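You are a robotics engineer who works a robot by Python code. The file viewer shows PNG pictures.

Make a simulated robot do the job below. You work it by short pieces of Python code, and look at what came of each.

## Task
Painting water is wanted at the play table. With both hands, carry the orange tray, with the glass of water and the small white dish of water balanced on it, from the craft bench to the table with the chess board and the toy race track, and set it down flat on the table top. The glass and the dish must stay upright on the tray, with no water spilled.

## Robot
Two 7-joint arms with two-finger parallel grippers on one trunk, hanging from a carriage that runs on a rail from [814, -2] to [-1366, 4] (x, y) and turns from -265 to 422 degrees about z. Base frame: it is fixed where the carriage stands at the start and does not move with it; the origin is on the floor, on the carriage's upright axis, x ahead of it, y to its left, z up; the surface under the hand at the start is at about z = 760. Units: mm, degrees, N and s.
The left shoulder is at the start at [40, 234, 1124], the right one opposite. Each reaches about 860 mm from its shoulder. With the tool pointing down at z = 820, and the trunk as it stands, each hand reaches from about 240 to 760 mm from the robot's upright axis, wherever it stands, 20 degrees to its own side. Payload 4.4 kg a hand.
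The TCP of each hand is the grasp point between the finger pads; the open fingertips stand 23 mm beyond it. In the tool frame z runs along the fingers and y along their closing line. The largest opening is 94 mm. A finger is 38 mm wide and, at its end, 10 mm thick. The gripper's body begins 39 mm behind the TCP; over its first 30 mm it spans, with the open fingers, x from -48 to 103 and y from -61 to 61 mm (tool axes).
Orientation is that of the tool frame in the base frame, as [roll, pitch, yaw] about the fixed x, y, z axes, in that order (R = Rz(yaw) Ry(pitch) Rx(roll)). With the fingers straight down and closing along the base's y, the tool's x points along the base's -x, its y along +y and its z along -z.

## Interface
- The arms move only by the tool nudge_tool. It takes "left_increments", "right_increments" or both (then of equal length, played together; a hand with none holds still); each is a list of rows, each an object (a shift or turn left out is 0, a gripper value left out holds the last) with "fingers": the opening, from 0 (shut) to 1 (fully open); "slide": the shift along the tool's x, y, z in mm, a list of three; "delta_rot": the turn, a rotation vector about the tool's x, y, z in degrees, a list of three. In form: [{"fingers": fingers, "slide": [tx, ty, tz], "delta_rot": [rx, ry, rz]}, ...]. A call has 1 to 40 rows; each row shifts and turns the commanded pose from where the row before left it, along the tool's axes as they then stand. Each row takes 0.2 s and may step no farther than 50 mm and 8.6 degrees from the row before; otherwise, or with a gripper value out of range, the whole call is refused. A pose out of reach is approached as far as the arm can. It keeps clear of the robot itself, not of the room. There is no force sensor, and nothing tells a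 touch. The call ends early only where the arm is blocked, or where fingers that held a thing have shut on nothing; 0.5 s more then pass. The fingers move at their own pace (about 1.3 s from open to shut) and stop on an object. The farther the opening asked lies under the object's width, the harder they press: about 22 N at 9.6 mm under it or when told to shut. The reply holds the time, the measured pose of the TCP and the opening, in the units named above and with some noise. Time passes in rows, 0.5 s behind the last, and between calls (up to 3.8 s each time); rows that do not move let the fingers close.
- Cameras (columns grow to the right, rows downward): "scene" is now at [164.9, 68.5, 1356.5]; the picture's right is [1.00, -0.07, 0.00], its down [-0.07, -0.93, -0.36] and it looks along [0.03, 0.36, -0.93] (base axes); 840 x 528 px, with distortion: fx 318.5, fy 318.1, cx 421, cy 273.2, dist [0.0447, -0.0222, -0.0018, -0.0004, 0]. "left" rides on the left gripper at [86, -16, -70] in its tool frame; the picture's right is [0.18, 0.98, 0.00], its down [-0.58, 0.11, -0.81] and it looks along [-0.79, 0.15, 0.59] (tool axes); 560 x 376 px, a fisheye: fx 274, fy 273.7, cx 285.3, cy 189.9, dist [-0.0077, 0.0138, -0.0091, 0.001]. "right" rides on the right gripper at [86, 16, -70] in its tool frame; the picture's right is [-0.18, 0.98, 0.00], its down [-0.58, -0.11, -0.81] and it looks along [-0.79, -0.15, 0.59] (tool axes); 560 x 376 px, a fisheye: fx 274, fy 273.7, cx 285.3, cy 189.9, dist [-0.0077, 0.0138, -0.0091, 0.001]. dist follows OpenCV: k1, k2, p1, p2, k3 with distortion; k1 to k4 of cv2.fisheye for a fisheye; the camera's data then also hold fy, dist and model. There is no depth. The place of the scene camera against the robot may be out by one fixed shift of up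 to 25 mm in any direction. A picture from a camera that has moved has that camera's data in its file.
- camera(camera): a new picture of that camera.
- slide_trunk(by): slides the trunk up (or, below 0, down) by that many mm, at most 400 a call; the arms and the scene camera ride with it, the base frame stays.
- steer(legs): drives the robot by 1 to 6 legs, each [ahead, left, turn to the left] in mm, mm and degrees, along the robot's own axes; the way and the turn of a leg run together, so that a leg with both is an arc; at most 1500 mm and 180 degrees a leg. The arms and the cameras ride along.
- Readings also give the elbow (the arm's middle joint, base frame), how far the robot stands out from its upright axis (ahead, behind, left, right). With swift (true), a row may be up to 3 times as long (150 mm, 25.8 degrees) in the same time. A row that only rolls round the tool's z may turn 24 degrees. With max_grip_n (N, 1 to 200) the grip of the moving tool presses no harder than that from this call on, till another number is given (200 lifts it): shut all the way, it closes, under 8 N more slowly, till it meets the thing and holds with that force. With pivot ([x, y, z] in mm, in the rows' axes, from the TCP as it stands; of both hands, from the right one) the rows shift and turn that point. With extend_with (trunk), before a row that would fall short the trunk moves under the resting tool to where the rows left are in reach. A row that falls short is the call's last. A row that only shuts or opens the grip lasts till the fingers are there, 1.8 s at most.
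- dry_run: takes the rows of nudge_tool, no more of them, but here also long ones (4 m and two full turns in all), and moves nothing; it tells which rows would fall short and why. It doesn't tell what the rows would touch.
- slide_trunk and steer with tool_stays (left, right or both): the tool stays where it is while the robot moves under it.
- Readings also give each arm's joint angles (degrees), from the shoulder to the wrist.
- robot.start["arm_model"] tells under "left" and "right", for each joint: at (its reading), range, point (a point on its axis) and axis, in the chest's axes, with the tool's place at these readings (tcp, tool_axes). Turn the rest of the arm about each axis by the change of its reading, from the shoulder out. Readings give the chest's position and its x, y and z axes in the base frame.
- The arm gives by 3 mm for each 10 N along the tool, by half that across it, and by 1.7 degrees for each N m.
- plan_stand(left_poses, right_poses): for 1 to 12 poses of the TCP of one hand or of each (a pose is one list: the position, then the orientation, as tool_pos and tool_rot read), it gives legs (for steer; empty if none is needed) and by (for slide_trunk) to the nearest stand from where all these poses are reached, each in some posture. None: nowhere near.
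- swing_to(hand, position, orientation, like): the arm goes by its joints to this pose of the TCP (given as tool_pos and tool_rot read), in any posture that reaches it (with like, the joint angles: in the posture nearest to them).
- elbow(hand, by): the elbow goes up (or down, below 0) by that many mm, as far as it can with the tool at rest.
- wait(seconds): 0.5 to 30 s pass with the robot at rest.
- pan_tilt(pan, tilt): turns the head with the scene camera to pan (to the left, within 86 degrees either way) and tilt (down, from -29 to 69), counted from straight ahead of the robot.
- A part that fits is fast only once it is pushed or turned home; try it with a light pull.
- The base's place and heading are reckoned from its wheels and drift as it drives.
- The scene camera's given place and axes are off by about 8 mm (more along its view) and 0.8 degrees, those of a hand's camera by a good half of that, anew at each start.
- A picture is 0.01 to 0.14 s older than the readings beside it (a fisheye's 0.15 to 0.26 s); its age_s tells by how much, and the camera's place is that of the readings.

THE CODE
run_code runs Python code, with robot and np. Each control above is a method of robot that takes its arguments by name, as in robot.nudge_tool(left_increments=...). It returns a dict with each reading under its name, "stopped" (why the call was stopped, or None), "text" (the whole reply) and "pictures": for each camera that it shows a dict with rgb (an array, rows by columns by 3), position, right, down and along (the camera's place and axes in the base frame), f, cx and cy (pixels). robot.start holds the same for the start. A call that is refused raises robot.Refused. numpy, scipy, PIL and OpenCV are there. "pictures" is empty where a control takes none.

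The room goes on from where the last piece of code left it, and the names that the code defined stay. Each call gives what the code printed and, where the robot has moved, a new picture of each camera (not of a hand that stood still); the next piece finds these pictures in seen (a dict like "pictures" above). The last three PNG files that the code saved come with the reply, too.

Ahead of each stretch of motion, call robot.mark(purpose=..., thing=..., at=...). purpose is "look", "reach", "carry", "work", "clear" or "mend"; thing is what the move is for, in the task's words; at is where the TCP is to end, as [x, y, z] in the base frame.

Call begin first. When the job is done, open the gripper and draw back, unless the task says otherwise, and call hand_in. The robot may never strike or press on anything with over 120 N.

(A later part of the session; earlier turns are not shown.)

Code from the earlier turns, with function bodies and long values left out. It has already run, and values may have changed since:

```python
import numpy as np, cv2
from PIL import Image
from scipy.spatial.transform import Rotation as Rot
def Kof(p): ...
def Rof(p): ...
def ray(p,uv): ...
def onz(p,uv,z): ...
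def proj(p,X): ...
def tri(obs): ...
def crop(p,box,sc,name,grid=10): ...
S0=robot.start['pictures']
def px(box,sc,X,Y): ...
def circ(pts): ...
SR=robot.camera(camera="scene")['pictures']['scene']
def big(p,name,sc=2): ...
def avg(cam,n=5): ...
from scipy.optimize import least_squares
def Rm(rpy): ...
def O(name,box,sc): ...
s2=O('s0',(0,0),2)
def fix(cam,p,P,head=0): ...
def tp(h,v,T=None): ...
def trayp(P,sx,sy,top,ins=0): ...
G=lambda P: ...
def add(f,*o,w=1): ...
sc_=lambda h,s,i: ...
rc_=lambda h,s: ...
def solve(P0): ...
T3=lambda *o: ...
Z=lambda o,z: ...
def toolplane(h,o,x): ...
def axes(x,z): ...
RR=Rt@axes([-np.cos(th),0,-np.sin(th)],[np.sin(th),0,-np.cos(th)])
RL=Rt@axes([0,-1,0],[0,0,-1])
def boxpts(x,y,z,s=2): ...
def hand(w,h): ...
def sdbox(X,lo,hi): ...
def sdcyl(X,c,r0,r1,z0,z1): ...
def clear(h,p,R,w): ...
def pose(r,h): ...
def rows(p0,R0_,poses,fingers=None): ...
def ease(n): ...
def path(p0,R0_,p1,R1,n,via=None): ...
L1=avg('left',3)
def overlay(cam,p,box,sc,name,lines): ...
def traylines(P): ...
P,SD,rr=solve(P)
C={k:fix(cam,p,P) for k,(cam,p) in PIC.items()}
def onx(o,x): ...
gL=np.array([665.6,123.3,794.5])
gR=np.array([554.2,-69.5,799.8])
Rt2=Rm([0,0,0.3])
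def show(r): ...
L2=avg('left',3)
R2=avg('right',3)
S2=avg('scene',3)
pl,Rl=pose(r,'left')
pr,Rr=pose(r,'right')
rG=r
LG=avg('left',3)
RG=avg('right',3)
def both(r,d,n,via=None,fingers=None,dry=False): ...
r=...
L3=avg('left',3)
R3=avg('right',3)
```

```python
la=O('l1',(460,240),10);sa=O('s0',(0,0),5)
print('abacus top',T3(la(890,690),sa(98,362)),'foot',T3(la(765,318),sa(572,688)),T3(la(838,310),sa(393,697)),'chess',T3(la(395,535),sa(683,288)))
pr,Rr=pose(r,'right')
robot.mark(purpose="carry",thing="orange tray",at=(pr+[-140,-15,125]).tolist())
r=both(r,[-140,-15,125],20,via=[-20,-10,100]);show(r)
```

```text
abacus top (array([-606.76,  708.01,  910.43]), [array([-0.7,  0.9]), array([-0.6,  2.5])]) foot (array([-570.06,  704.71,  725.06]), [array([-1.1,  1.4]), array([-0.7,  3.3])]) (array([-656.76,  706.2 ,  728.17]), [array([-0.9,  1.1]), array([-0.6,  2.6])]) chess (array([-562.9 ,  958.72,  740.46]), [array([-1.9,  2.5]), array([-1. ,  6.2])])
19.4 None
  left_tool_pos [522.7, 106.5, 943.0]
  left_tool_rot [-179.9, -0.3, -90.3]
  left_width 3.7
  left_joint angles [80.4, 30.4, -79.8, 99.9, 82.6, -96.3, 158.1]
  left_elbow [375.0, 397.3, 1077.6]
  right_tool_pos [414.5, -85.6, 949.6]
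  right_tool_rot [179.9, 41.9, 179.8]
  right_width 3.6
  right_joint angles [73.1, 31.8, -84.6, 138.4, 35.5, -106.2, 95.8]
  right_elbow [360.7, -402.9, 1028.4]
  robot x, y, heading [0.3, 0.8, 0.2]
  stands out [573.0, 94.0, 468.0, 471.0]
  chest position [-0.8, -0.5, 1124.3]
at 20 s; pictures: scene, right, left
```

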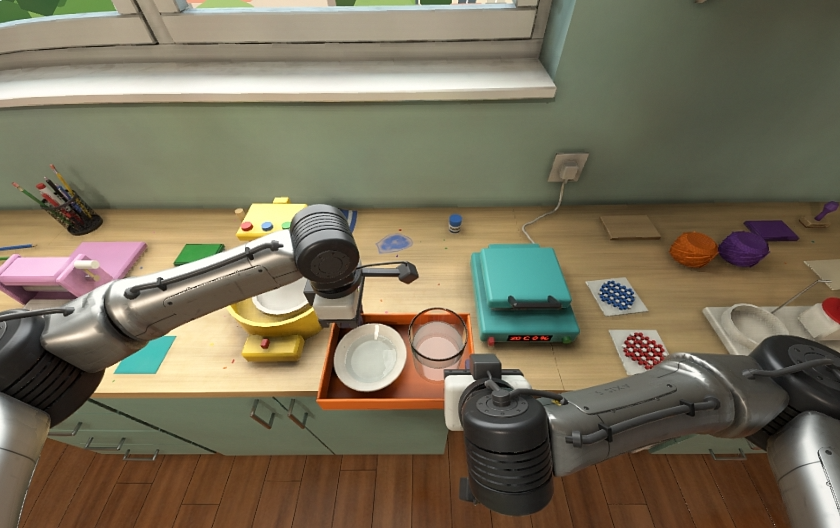

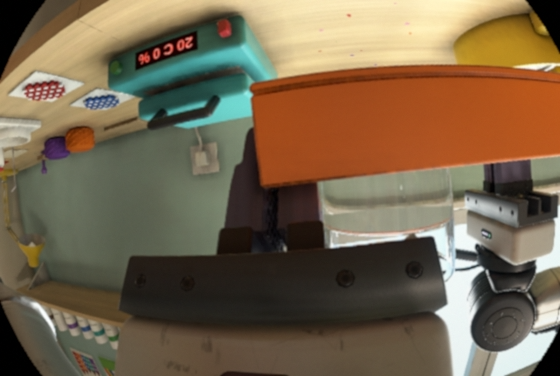

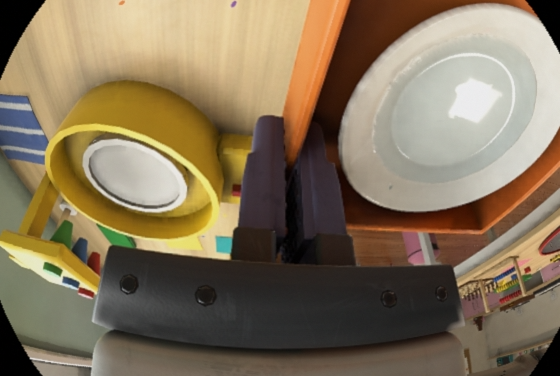

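```python
pr,Rr=pose(r,'right')
robot.mark(purpose="carry",thing="orange tray",at=(Rm([0,0,105])@pr).tolist())
r=robot.steer(legs=[[0,0,105]]);show(r)
S4=avg('scene',3);big(S4,'a.png')
```

```text
24.7 None
  left_tool_pos [-246.1, 475.6, 944.2]
  left_tool_rot [-179.9, -0.3, 15.7]
  left_width 3.7
  left_joint angles [80.3, 30.3, -79.8, 99.8, 82.6, -96.3, 158.1]
  left_elbow [-483.0, 254.1, 1073.4]
  right_tool_pos [-31.3, 422.9, 949.5]
  right_tool_rot [179.9, 41.8, -74.3]
  right_width 3.6
  right_joint angles [73.2, 31.8, -84.6, 138.4, 35.6, -106.3, 95.8]
  right_elbow [290.4, 460.3, 1030.9]
  robot x, y, heading [-1.3, -3.5, 106.0]
  stands out [573.0, 94.0, 468.0, 471.0]
  chest position [0.3, -0.1, 1123.8]
at 25 s; pictures: scene, right, left, a.png
```

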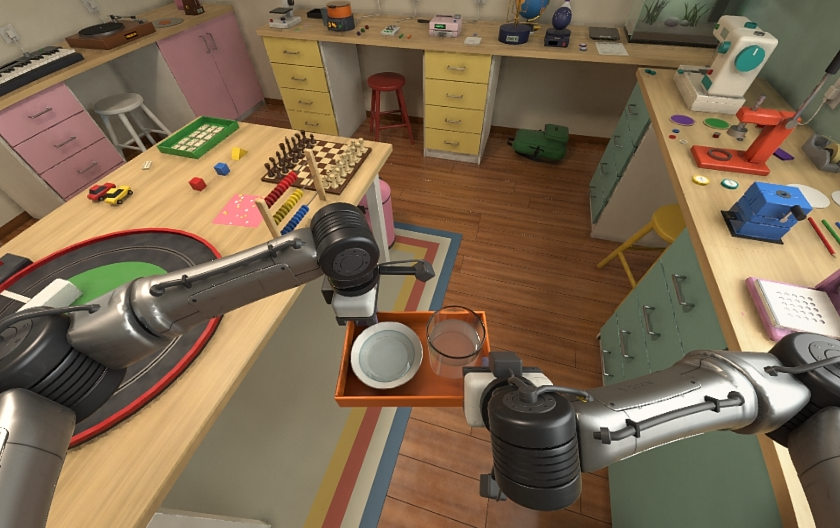

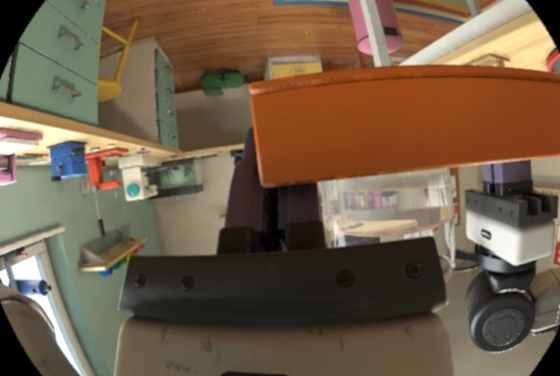

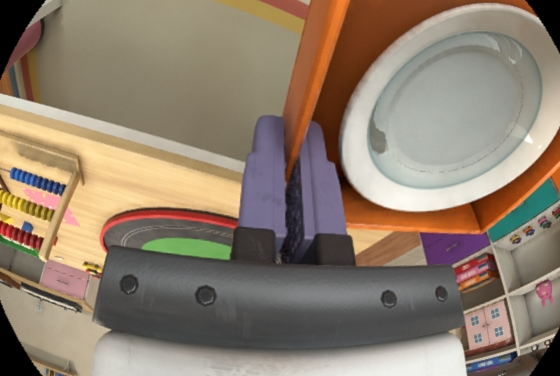

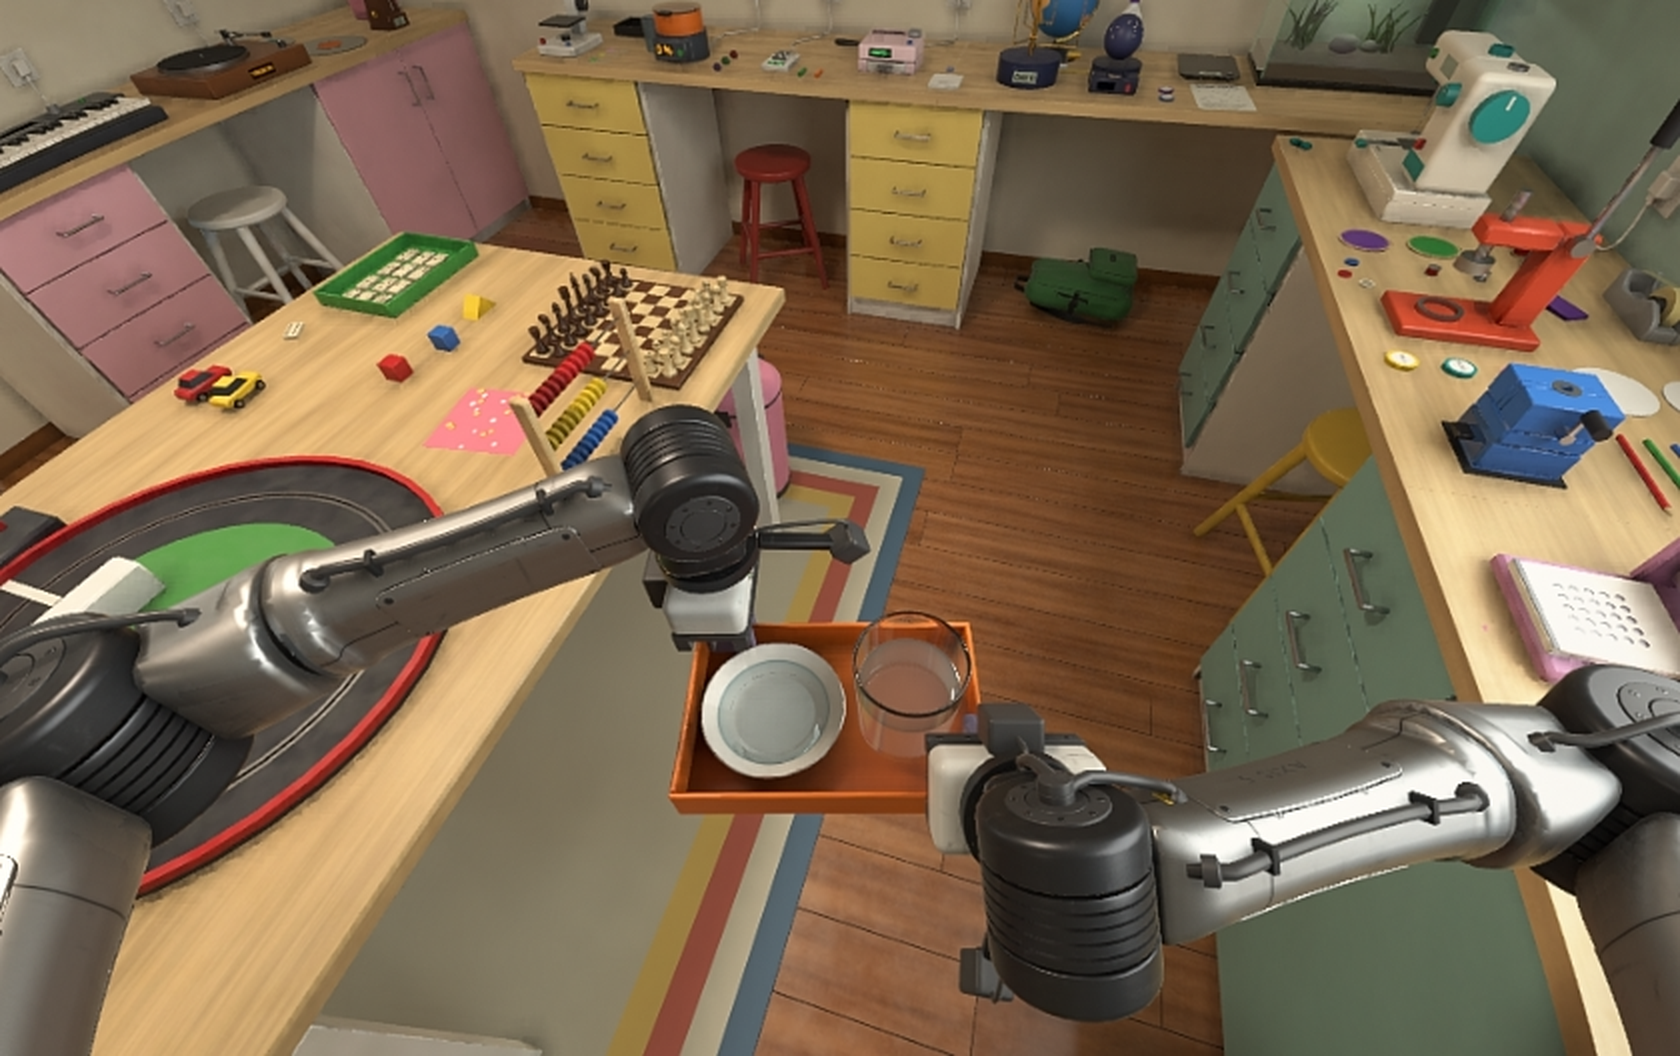

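```python
hd=r['robot x, y, heading'][2]
TR0=dict(P)  # tray as grasped
def carried(r,X):
    out=[]
    for h in('left','right'):
        p0,R0_=pose(rG,h);p,R=pose(r,h);out.append((np.atleast_2d(X)-p0)@R0_@R.T+p)
    return np.mean(out,0)
cs=carried(r,[trayp(P,-1,1,1,1.5),trayp(P,1,-1,1,1.5)])
for h_ in(0,hd): print(h_,proj(fix('scene',S4,P,h_),cs)*2+.5)
C['s4']=fix('scene',S4,P,hd);s4=O('s4',(0,0),2)
L4=avg('left',3);C['l4']=fix('left',L4,P)
print('abacus top',T3(la(890,690),sa(98,362),s4(518,400)))
print('chess',T3(sa(683,290),s4(680,391)),'pink',T3(sa(265,595),s4(517,455)),T3(sa(55,455),s4(466,387)))
def ortho(q,z,xr,yr,name,s=1.5):
    xs=np.arange(xr[0],xr[1],s);ys=np.arange(yr[1],yr[0],-s)
    X,Y=np.meshgrid(xs,ys);W=np.c_[X.ravel(),Y.ravel(),np.full(X.size,z)]
    c_=(W-q['position'])@Rof(q);uv=proj(q,W)
    if q['model']!='fisheye': uv[np.hypot(c_[:,0],c_[:,1])>1.7*c_[:,2]]=-10
    else: uv[c_[:,2]<1]=-10
    uv=uv.reshape(*X.shape,2).astype(np.float32)
    im=cv2.remap(q['rgb'],uv[...,0],uv[...,1],cv2.INTER_CUBIC)
    for x in range(xr[0],xr[1],100):
        for y in range(yr[0],yr[1],100): cv2.drawMarker(im,(int((x-xr[0])/s),int((yr[1]-y)/s)),(0,255,255),cv2.MARKER_CROSS,7)
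        cv2.putText(im,str(x),(int((x-xr[0])/s)-15,12),0,.4,(0,255,255))
    for y in range(yr[0],yr[1],100): cv2.putText(im,str(y),(2,int((yr[1]-y)/s)),0,.4,(0,255,255))
    Image.fromarray(im).save(name);return im
ortho(C['s4'],720,(-1600,-200),(-400,1400),'a.png');big(L4,'b.png',3)
```

```text
0 [[668.63 786.53]
 [962.09 617.55]]
106.0 [[633.6  798.61]
 [935.82 625.77]]
abacus top (array([-599.17,  712.08,  913.03]), [array([-2.,  2.]), array([ 2.3, -0.5]), array([-5.6,  4. ])])
chess (array([-543.18,  967.34,  758.46]), [array([ 1.6, -3.3]), array([-2.4,  2. ])]) pink (array([-728.47,  787.22,  738.83]), [array([ 3.2, -2.6]), array([-3.4,  1.4])]) (array([-930.87,  934.98,  718.25]), [array([ 2.2, -1.6]), array([-2.2,  0.7])])
at 25 s; pictures: a.png, b.png
```

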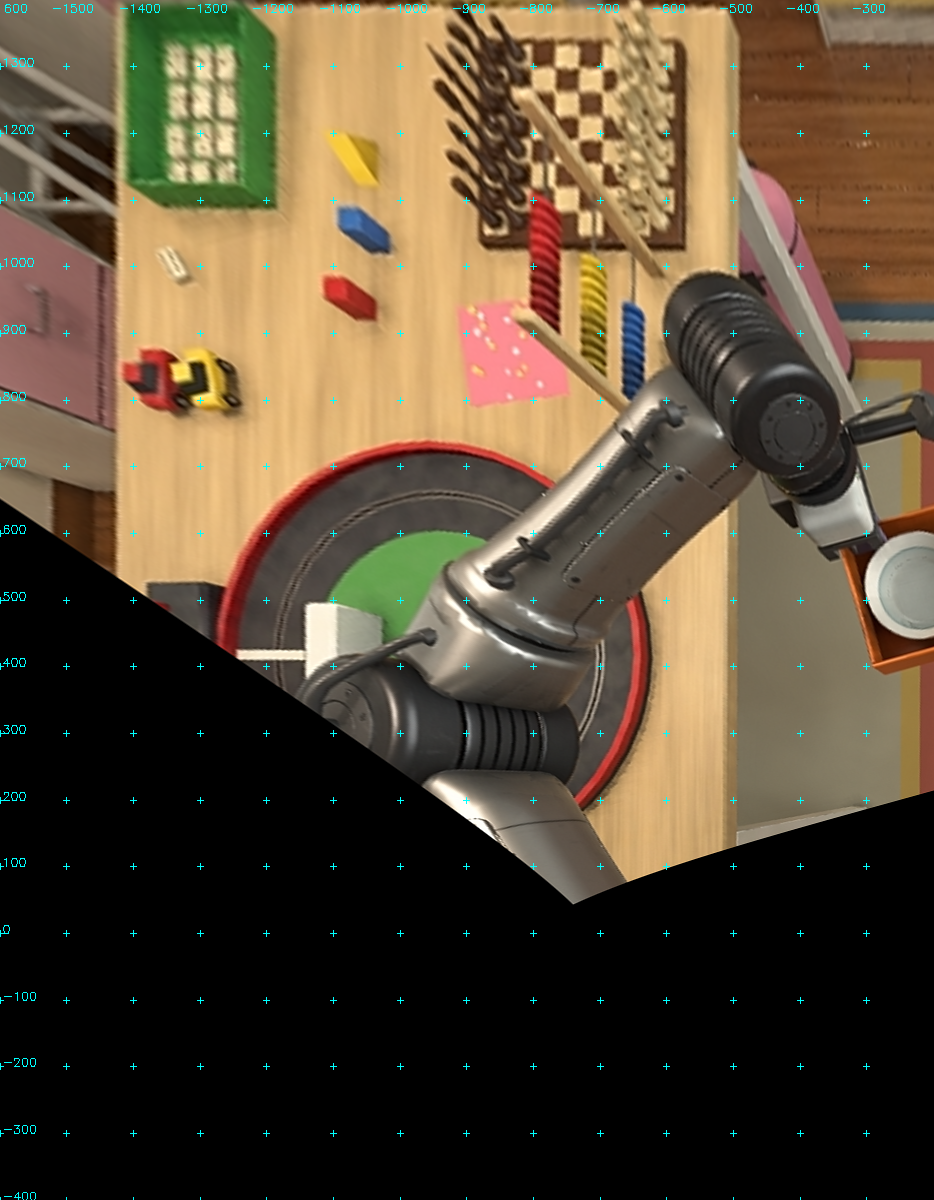

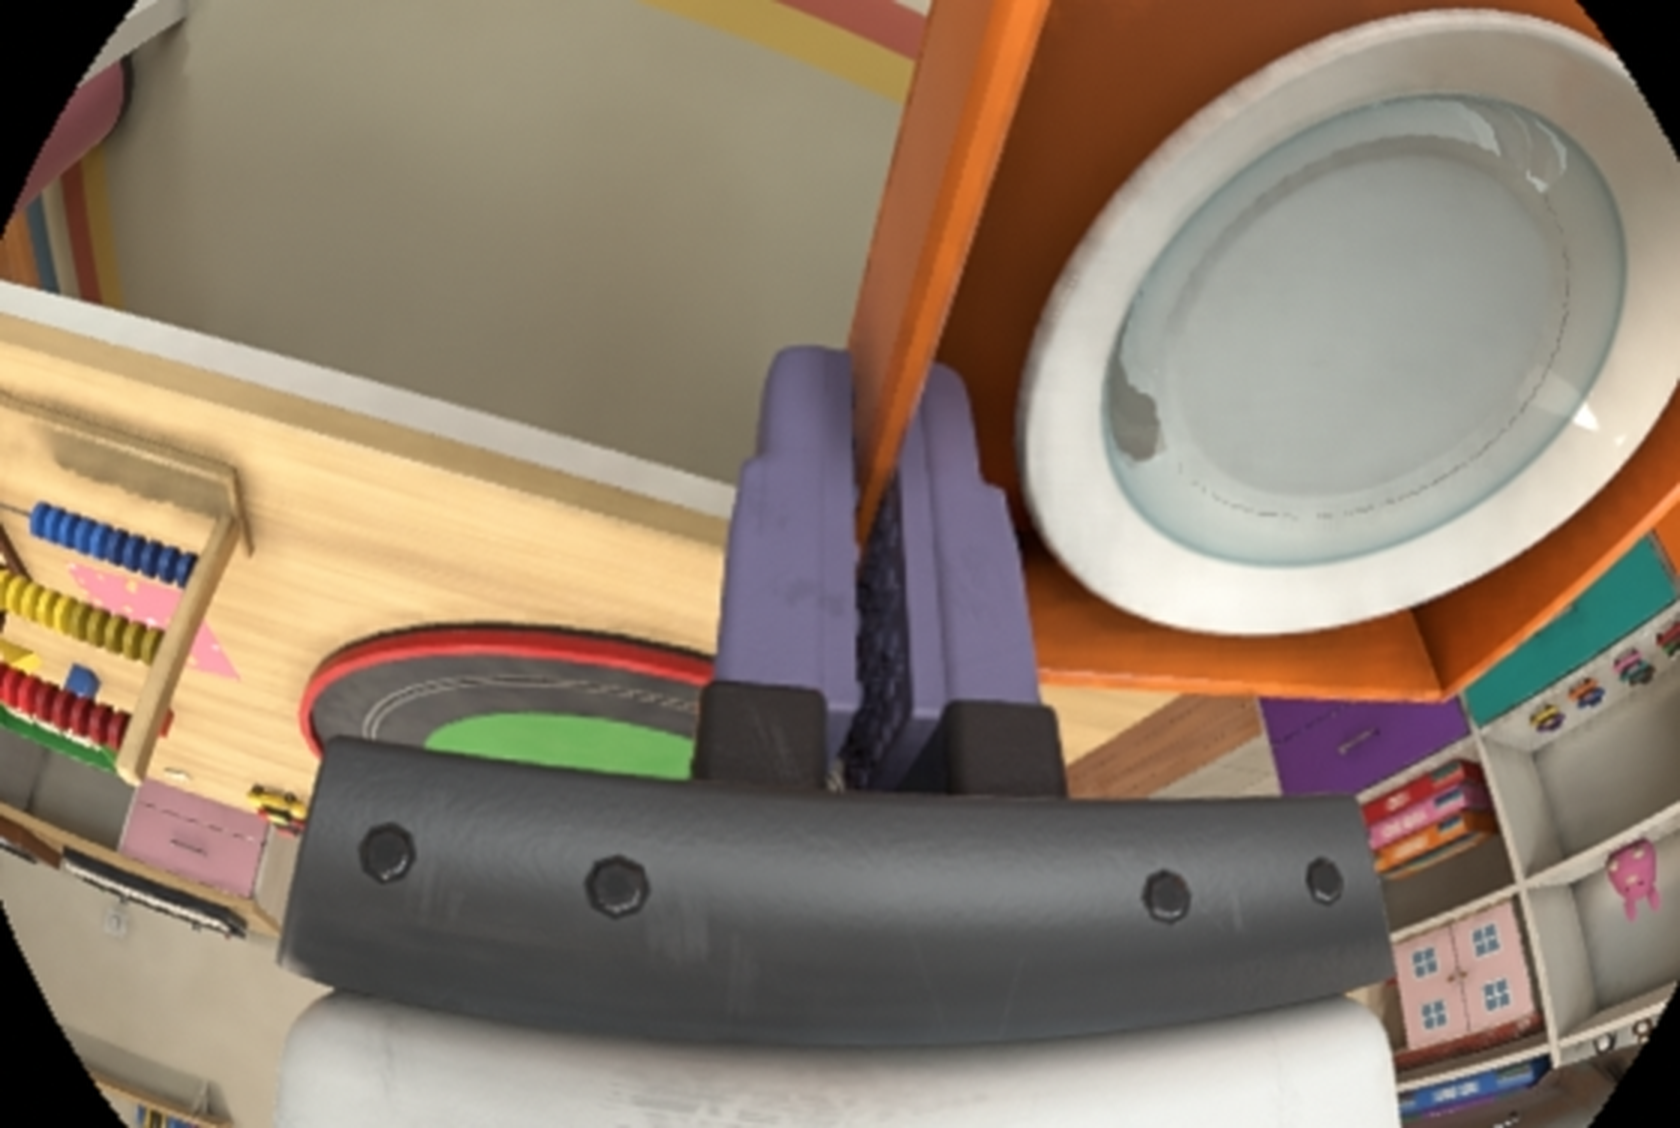

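```python
C['s4']=fix('scene',S4,P);C['sr']=fix('scene',SR,P);l4=O('l4',(0,0),3)
print('abacus top',T3(la(890,690),sa(98,362),s4(518,400),l4(127,775)))
print('pink',T3(sa(265,595),s4(517,455),l4(68,564)),T3(s4(424,446),l4(241,680)),'foot',T3(sa(572,688),l4(238,465)),T3(sa(393,697),l4(253,553)))
im=cv2.resize(L4['rgb'],None,fx=3,fy=3)
for x,y in[(-540,100),(-540,0),(-540,-100),(-540,-250),(-620,0),(-620,-100)]:
    uv=proj(C['l4'],[[x,y,z] for z in(735,800,880,960)])*3
    for u in uv: cv2.circle(im,tuple(int(v) for v in u),4,(0,255,0),-1)
    cv2.polylines(im,[uv.astype(np.int32)],False,(0,255,0))
Image.fromarray(im).save('a.png')
```

```text
abacus top (array([-616.47,  717.43,  908.48]), [array([-1.6,  0.8]), array([-2.1,  0.7]), array([0.6, 0.9]), array([2.5, 1.7])])
pink (array([-747.27,  830.56,  730.17]), [array([  4.9, -11.9]), array([ 8.8, -8.5]), array([26.6,  6. ])]) (array([-912.86,  780.12,  718.56]), [array([ 0.1, -0.1]), array([ 0.2, -0. ])]) foot (array([-571.11,  715.3 ,  724.69]), [array([0.1, 0.1]), array([-0.1,  0.2])]) (array([-660.26,  716.51,  726.78]), [array([-0.2, -0.1]), array([ 0.1, -0.1])])
at 25 s; pictures: a.png
```

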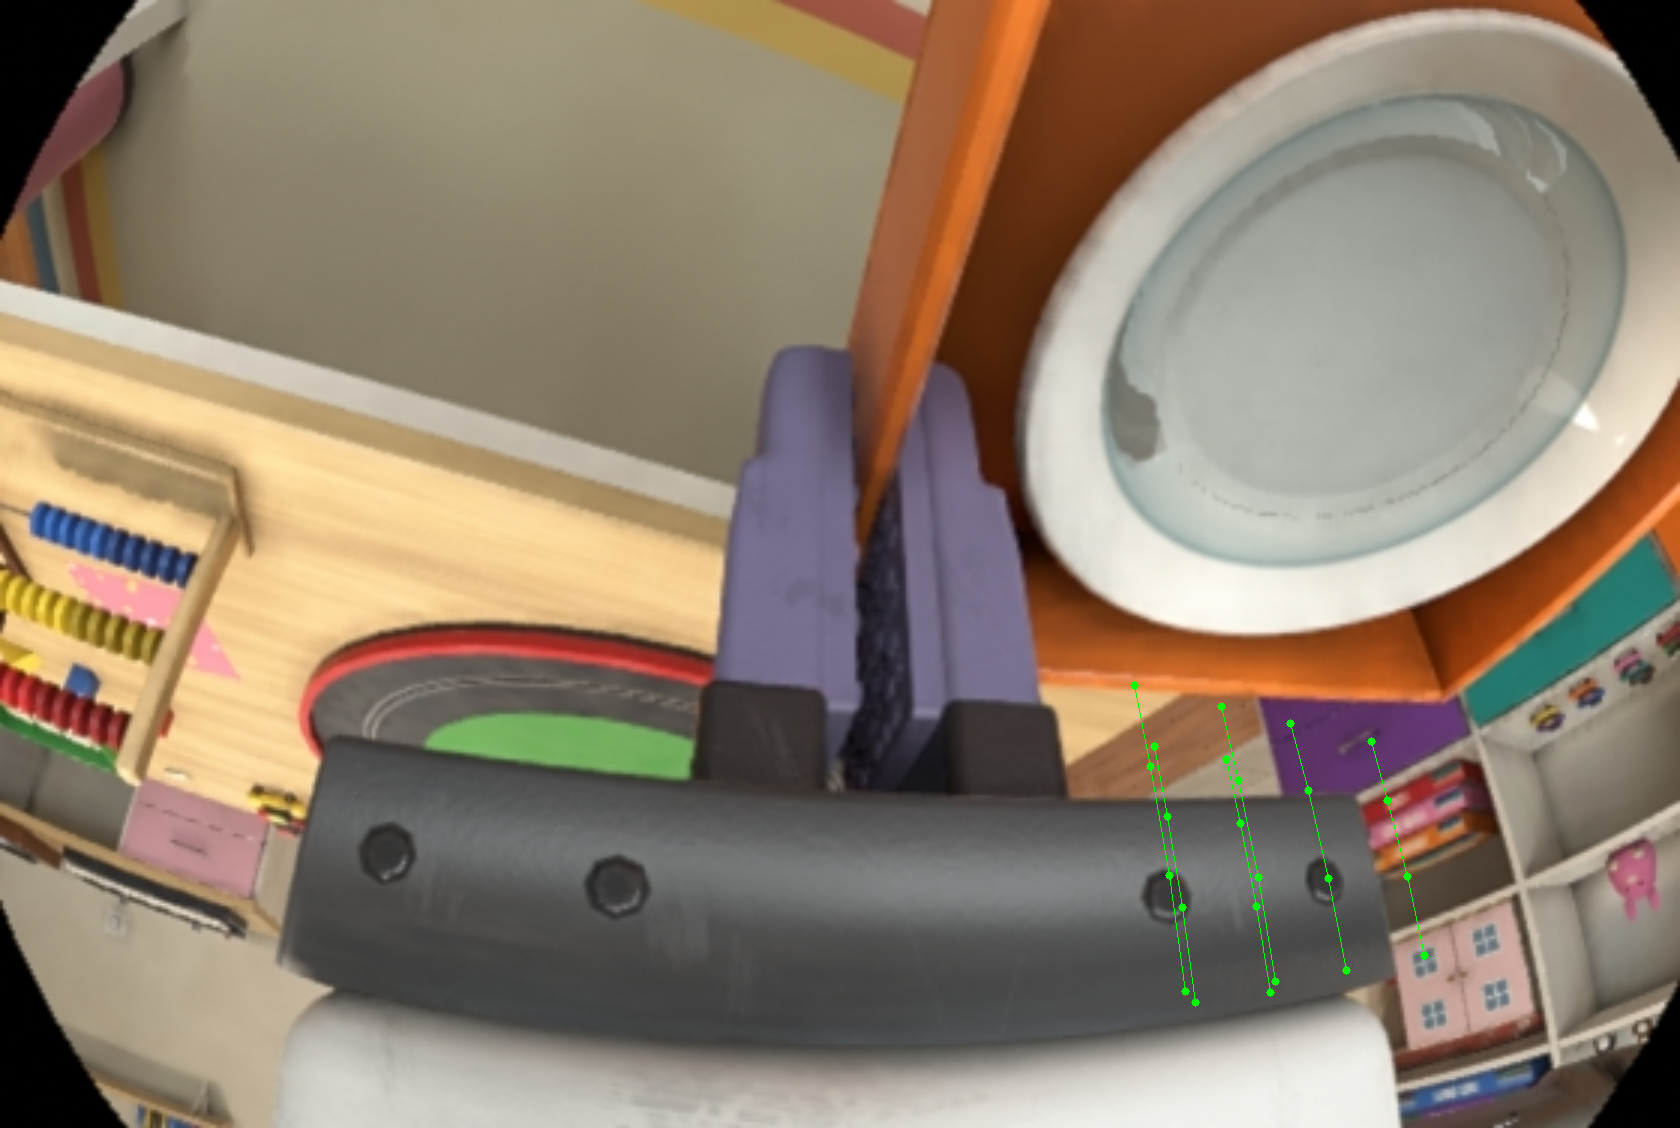

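```python
robot.mark(purpose="look",thing="table with the chess board and the toy race track",at=r['right_tool_pos'])
r=robot.pan_tilt(pan=62,tilt=42)
S5=avg('scene',3);C['s5']=fix('scene',S5,P);big(S5,'b.png')
ortho(C['s5'],720,(-1600,-300),(-200,1400),'a.png');
```

```text
at 26 s; pictures: scene, b.png, a.png
```

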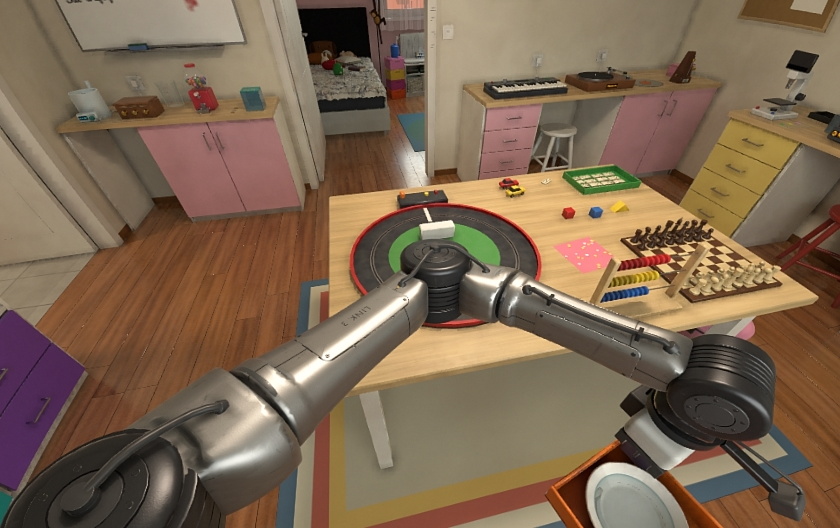

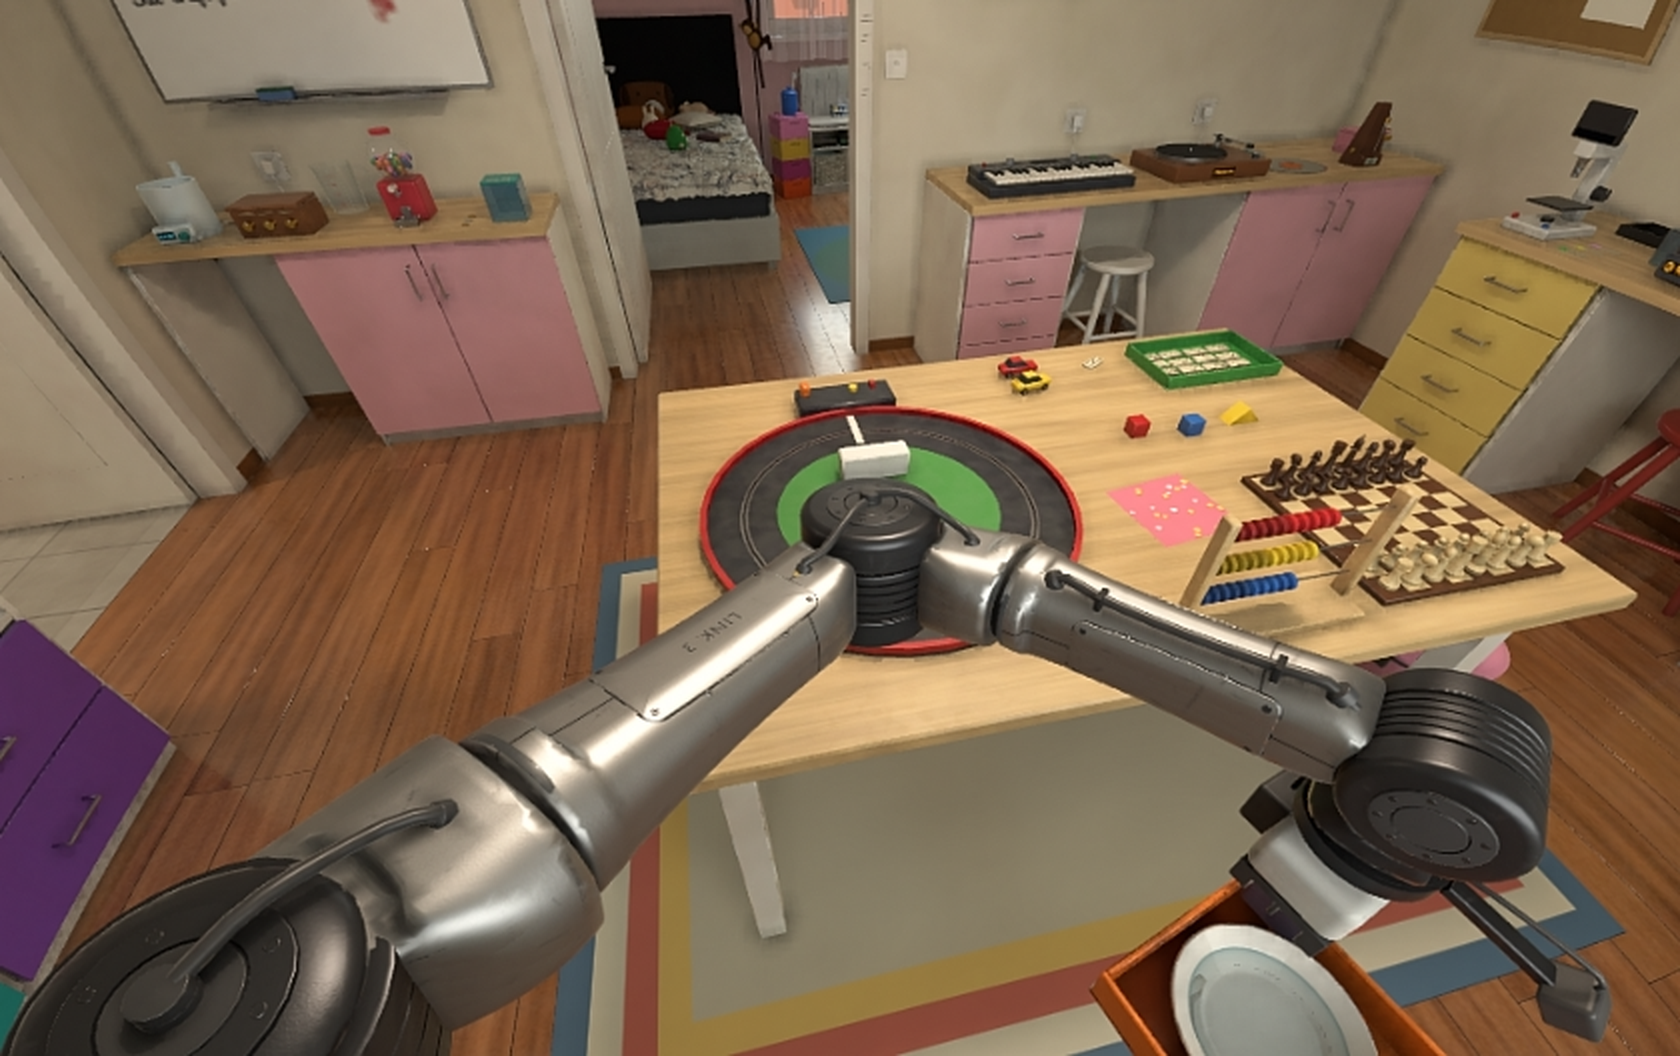

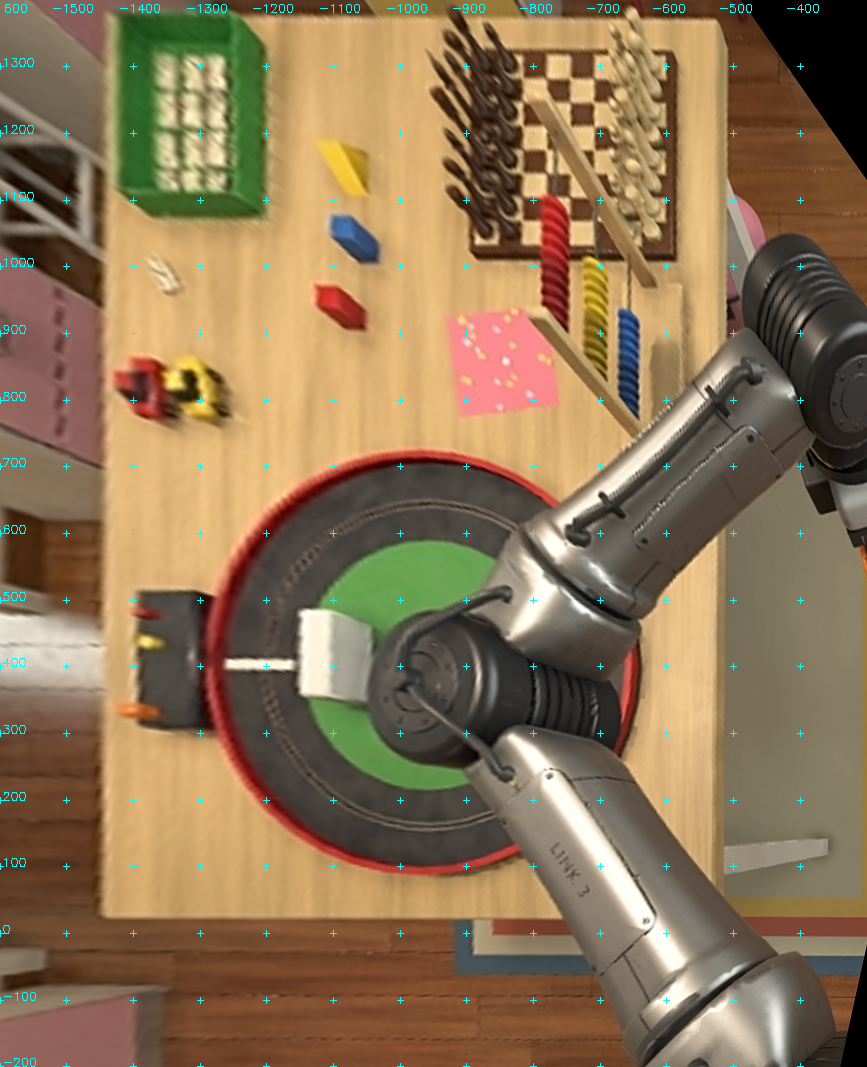

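```python
s5=O('s5',(0,0),2)
def ony(o,y): p=C[o[0]];dd=ray(p,o[1]);return p['position']+dd*(y-p['position'][1])/dd[1]
print('cam',C['s0']['position'])
for y in(125,140,155): print('torso',y,ony(s2(490,360),y),ony(s2(722,625),y))
print('pink',T3(s4(424,446),l4(241,680),s5(1108,491)),T3(sa(265,595),s4(517,455),s5(1165,546)))
crop(S5,(320,175,560,345),6,'a.png')
zt=720
print('corners',[Z(s5(*q),zt) for q in[(659,393),(658,630),(704,776),(1120,692),(1634,592),(950,357)]])
print('track',circ(np.array([Z(s5(*q),zt+15) for q in[(699,530),(730,590),(760,432),(880,406),(1020,443),(1082,520),(920,650),(860,650)]])))
print('track s4',circ(np.array([Z(s4(*q),zt+15) for q in[(0,570),(150,486),(310,457),(430,497),(445,635),(380,725),(260,820),(145,882)]])))
print('box',Z(s5(796,418),zt),Z(s5(896,408),zt))
def placed(cx,cy,yaw,zb):
    Rz=Rm([0,0,yaw]);c0=np.array([*P['tray'][:2],P['tray'][5]]);o={}
    for h in('left','right'):
        p,R=pose(rG,h);o[h]=(Rz@(p-c0)+[cx,cy,zb],Rz@R)
    return o
def six(pR): return [*pR[0].tolist(),*Rot.from_matrix(pR[1]).as_euler('xyz',degrees=True).tolist()]
o=[placed(-1340,160,180,z) for z in(720,800)]
print(robot.plan_stand(left_poses=[six(q['left']) for q in o],right_poses=[six(q['right']) for q in o])['text'])
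```

```text
cam [ 160.39   44.26 1357.88]
torso 125 [  99.28  125.   1258.87] [ 103.53  125.   1055.81]
torso 140 [  87.93  140.   1240.48] [ 92.97 140.   999.7 ]
torso 155 [  76.58  155.   1222.09] [ 82.41 155.   943.58]
pink (array([-913.41,  780.7 ,  718.71]), [array([ 0. , -0.3]), array([-0.,  0.]), array([-0.2,  0.3])]) (array([-770.6 ,  804.96,  712.71]), [array([-0.2,  1.4]), array([-0.4, -0.2]), array([1.4, 0. ])])
corners [array([-1448.73,    25.05,   720.  ]), array([-765.8 ,   22.32,  720.  ]), array([-533.73,   73.82,  720.  ]), array([-534.56,  586.67,  720.  ]), array([-529.43, 1369.94,  720.  ]), array([-1463.58,   687.73,   720.  ])]
track (array([-954.43,  397.65]), np.float64(313.8144391442822))
track s4 (array([-953.02,  403.51]), np.float64(313.41355145021106))
box [-1279.79   296.39   720.  ] [-1270.5    504.18   720.  ]
legs: [[255.6, 889.5, 0.0]]
by: 0.0
at 26 s; pictures: scene, a.png
```

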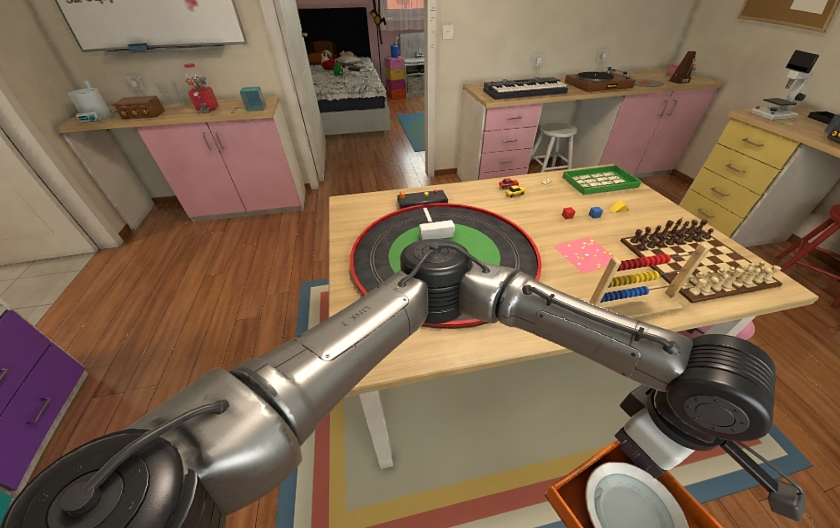

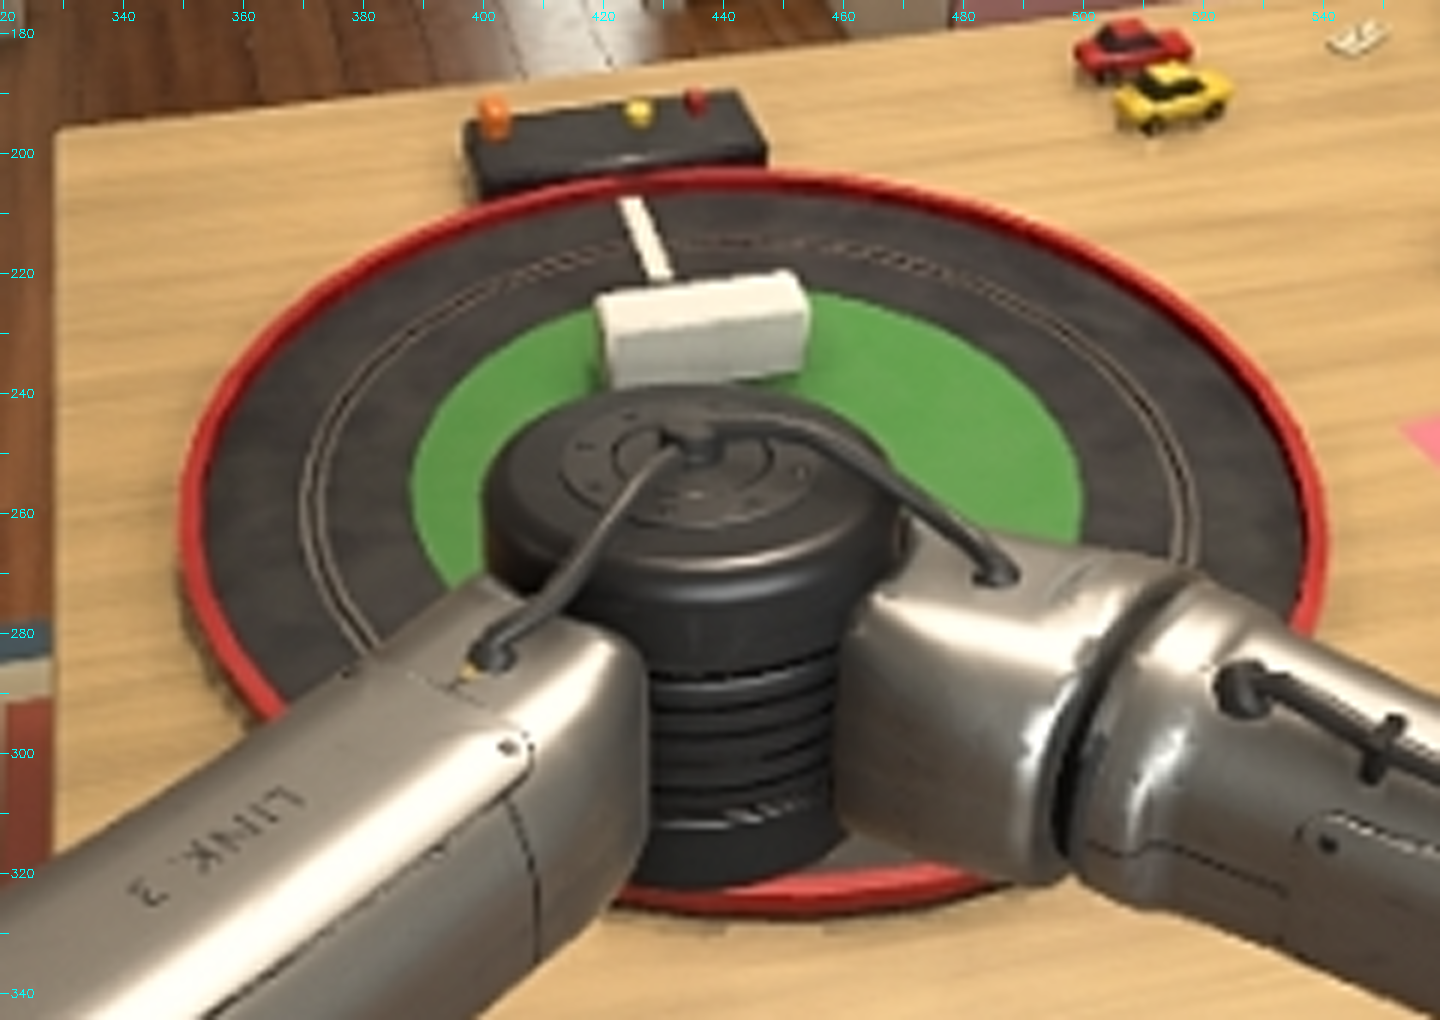

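```python
Rh=Rm([0,0,r['robot x, y, heading'][2]])
t=both(r,Rh@np.array([135,-182,-190.]),25,via=Rh@np.array([135,-182,-30.]),dry=True)['text'];print(t)
if t.startswith('every row'):
    robot.mark(purpose="carry",thing="orange tray",at=[-1175,88,950])
    robot.pan_tilt(pan=-12,tilt=55)
    r=robot.steer(legs=[[0,0,73.4],[760,0,0]]);show(r)
    S6=avg('scene',4);L6=avg('left',3);R6=avg('right',3);big(S6,'a.png')
```

```text
left hand would fall short: row 18, 19, 20, 21, 23 (row 18: the arm is stretched; short by 9.0 mm and 0.0 degrees; the last pose is in reach with the trunk moved by -100.0 mm; with extend_with the robot looks for a place from which the rows are in reach)
at 26 s; pictures: scene
```

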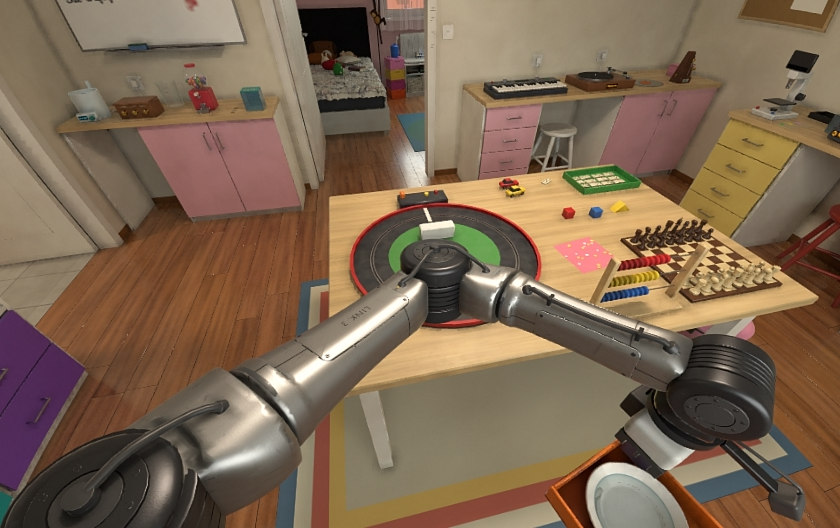

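```python
AM=robot.start['arm_model']
def fk(h,q):
    m=AM[h];R=np.eye(3);t=np.zeros(3);pts=[]
    for i in range(7):
        p=np.array(m['point'][i]);pts.append(R@p+t)
        Ri=Rot.from_rotvec(np.radians(q[i]-m['at'][i])*np.array(m['axis'][i])).as_matrix()
        t=t+R@(p-Ri@p);R=R@Ri
    return R@np.array(m['tcp'])+t,R@np.array(m['tool_axes']).T,pts
def ik(h,q0,p,R):
    q0=np.array(q0)
    f=lambda q:(lambda F:np.r_[F[0]-p,200*Rot.from_matrix(R.T@F[1]).as_rotvec(),.01*(q-q0)])(fk(h,q))
    q=least_squares(f,q0).x;return q,fk(h,q)[2][3]
for dx in(20,50,80):
    print(dx,both(r,Rh@np.array([dx,-182,-190.]),25,via=Rh@np.array([dx,-182,-30.]),dry=True)['text'])
    for h in('left','right'):
        p,R,_=fk(h,r[h+'_joint angles']);print('  ',h,*ik(h,r[h+'_joint angles'],p+[dx,-182,-190],R))
```

```text
20 every row is in reach
   left [ 67.36   0.32 -89.77  64.39  69.54 -80.1  155.49] [ 385.83  205.16 -144.08]
   right [ 56.78  60.92 -98.59 125.6    8.22 -64.28  90.64] [ 212.27 -546.68 -118.45]
50 every row is in reach
   left [ 68.25  -2.86 -89.2   54.81  71.18 -78.81 149.06] [ 386.1   184.41 -137.59]
   right [ 58.13  58.93 -97.01 121.01  11.64 -61.91  88.16] [ 224.64 -539.19 -119.34]
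80 every row is in reach
   left [ 69.1   -7.45 -88.47  42.41  72.95 -77.35 141.18] [ 383.39  154.75 -130.21]
   right [ 59.38  56.77 -95.66 116.12  14.87 -59.56  85.53] [ 237.4  -530.63 -120.46]
at 26 s; pictures: scene
```

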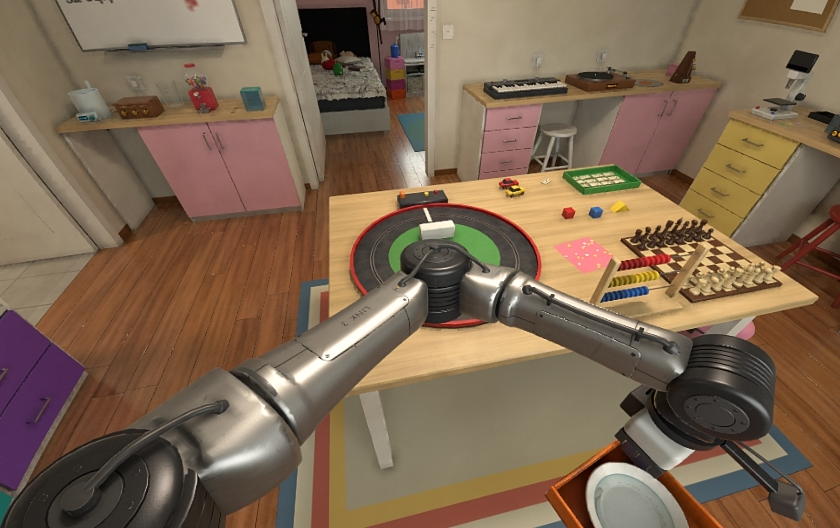

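```python
robot.mark(purpose="carry",thing="orange tray",at=[-1275,88,950])
robot.pan_tilt(pan=-12,tilt=58)
r=robot.steer(legs=[[0,0,73.3],[860,0,0]]);show(r);print(r['text'][:200])
S6=avg('scene',4);L6=avg('left',3);R6=avg('right',3);big(S6,'a.png');big(R6,'b.png',3)
```

```text
36.2 None
  left_tool_pos [-1390.5, -100.5, 943.0]
  left_tool_rot [180.0, -0.5, 89.4]
  left_width 3.7
  left_joint angles [80.3, 30.4, -79.7, 99.8, 82.7, -96.2, 158.1]
  left_elbow [-1243.4, -393.4, 1072.6]
  right_tool_pos [-1279.2, 92.0, 948.9]
  right_tool_rot [-179.9, 41.9, -0.4]
  right_width 3.6
  right_joint angles [73.2, 31.9, -84.6, 138.4, 35.6, -106.1, 95.7]
  right_elbow [-1225.3, 411.4, 1030.2]
  robot x, y, heading [-865.3, 2.8, 179.5]
  stands out [573.0, 94.0, 468.0, 472.0]
  chest position [-865.1, 2.0, 1122.7]
time: 36.2
left_tool_pos: [-1390.5, -100.5, 943.0]
left_tool_rot: [180.0, -0.5, 89.4]
left_width: 3.7
left_joint angles: [80.3, 30.4, -79.7, 99.8, 82.7, -96.2, 158.1]
left_elbow: [-1243.4, -393.4, 107
at 37 s; pictures: scene, right, left, a.png, b.png
```

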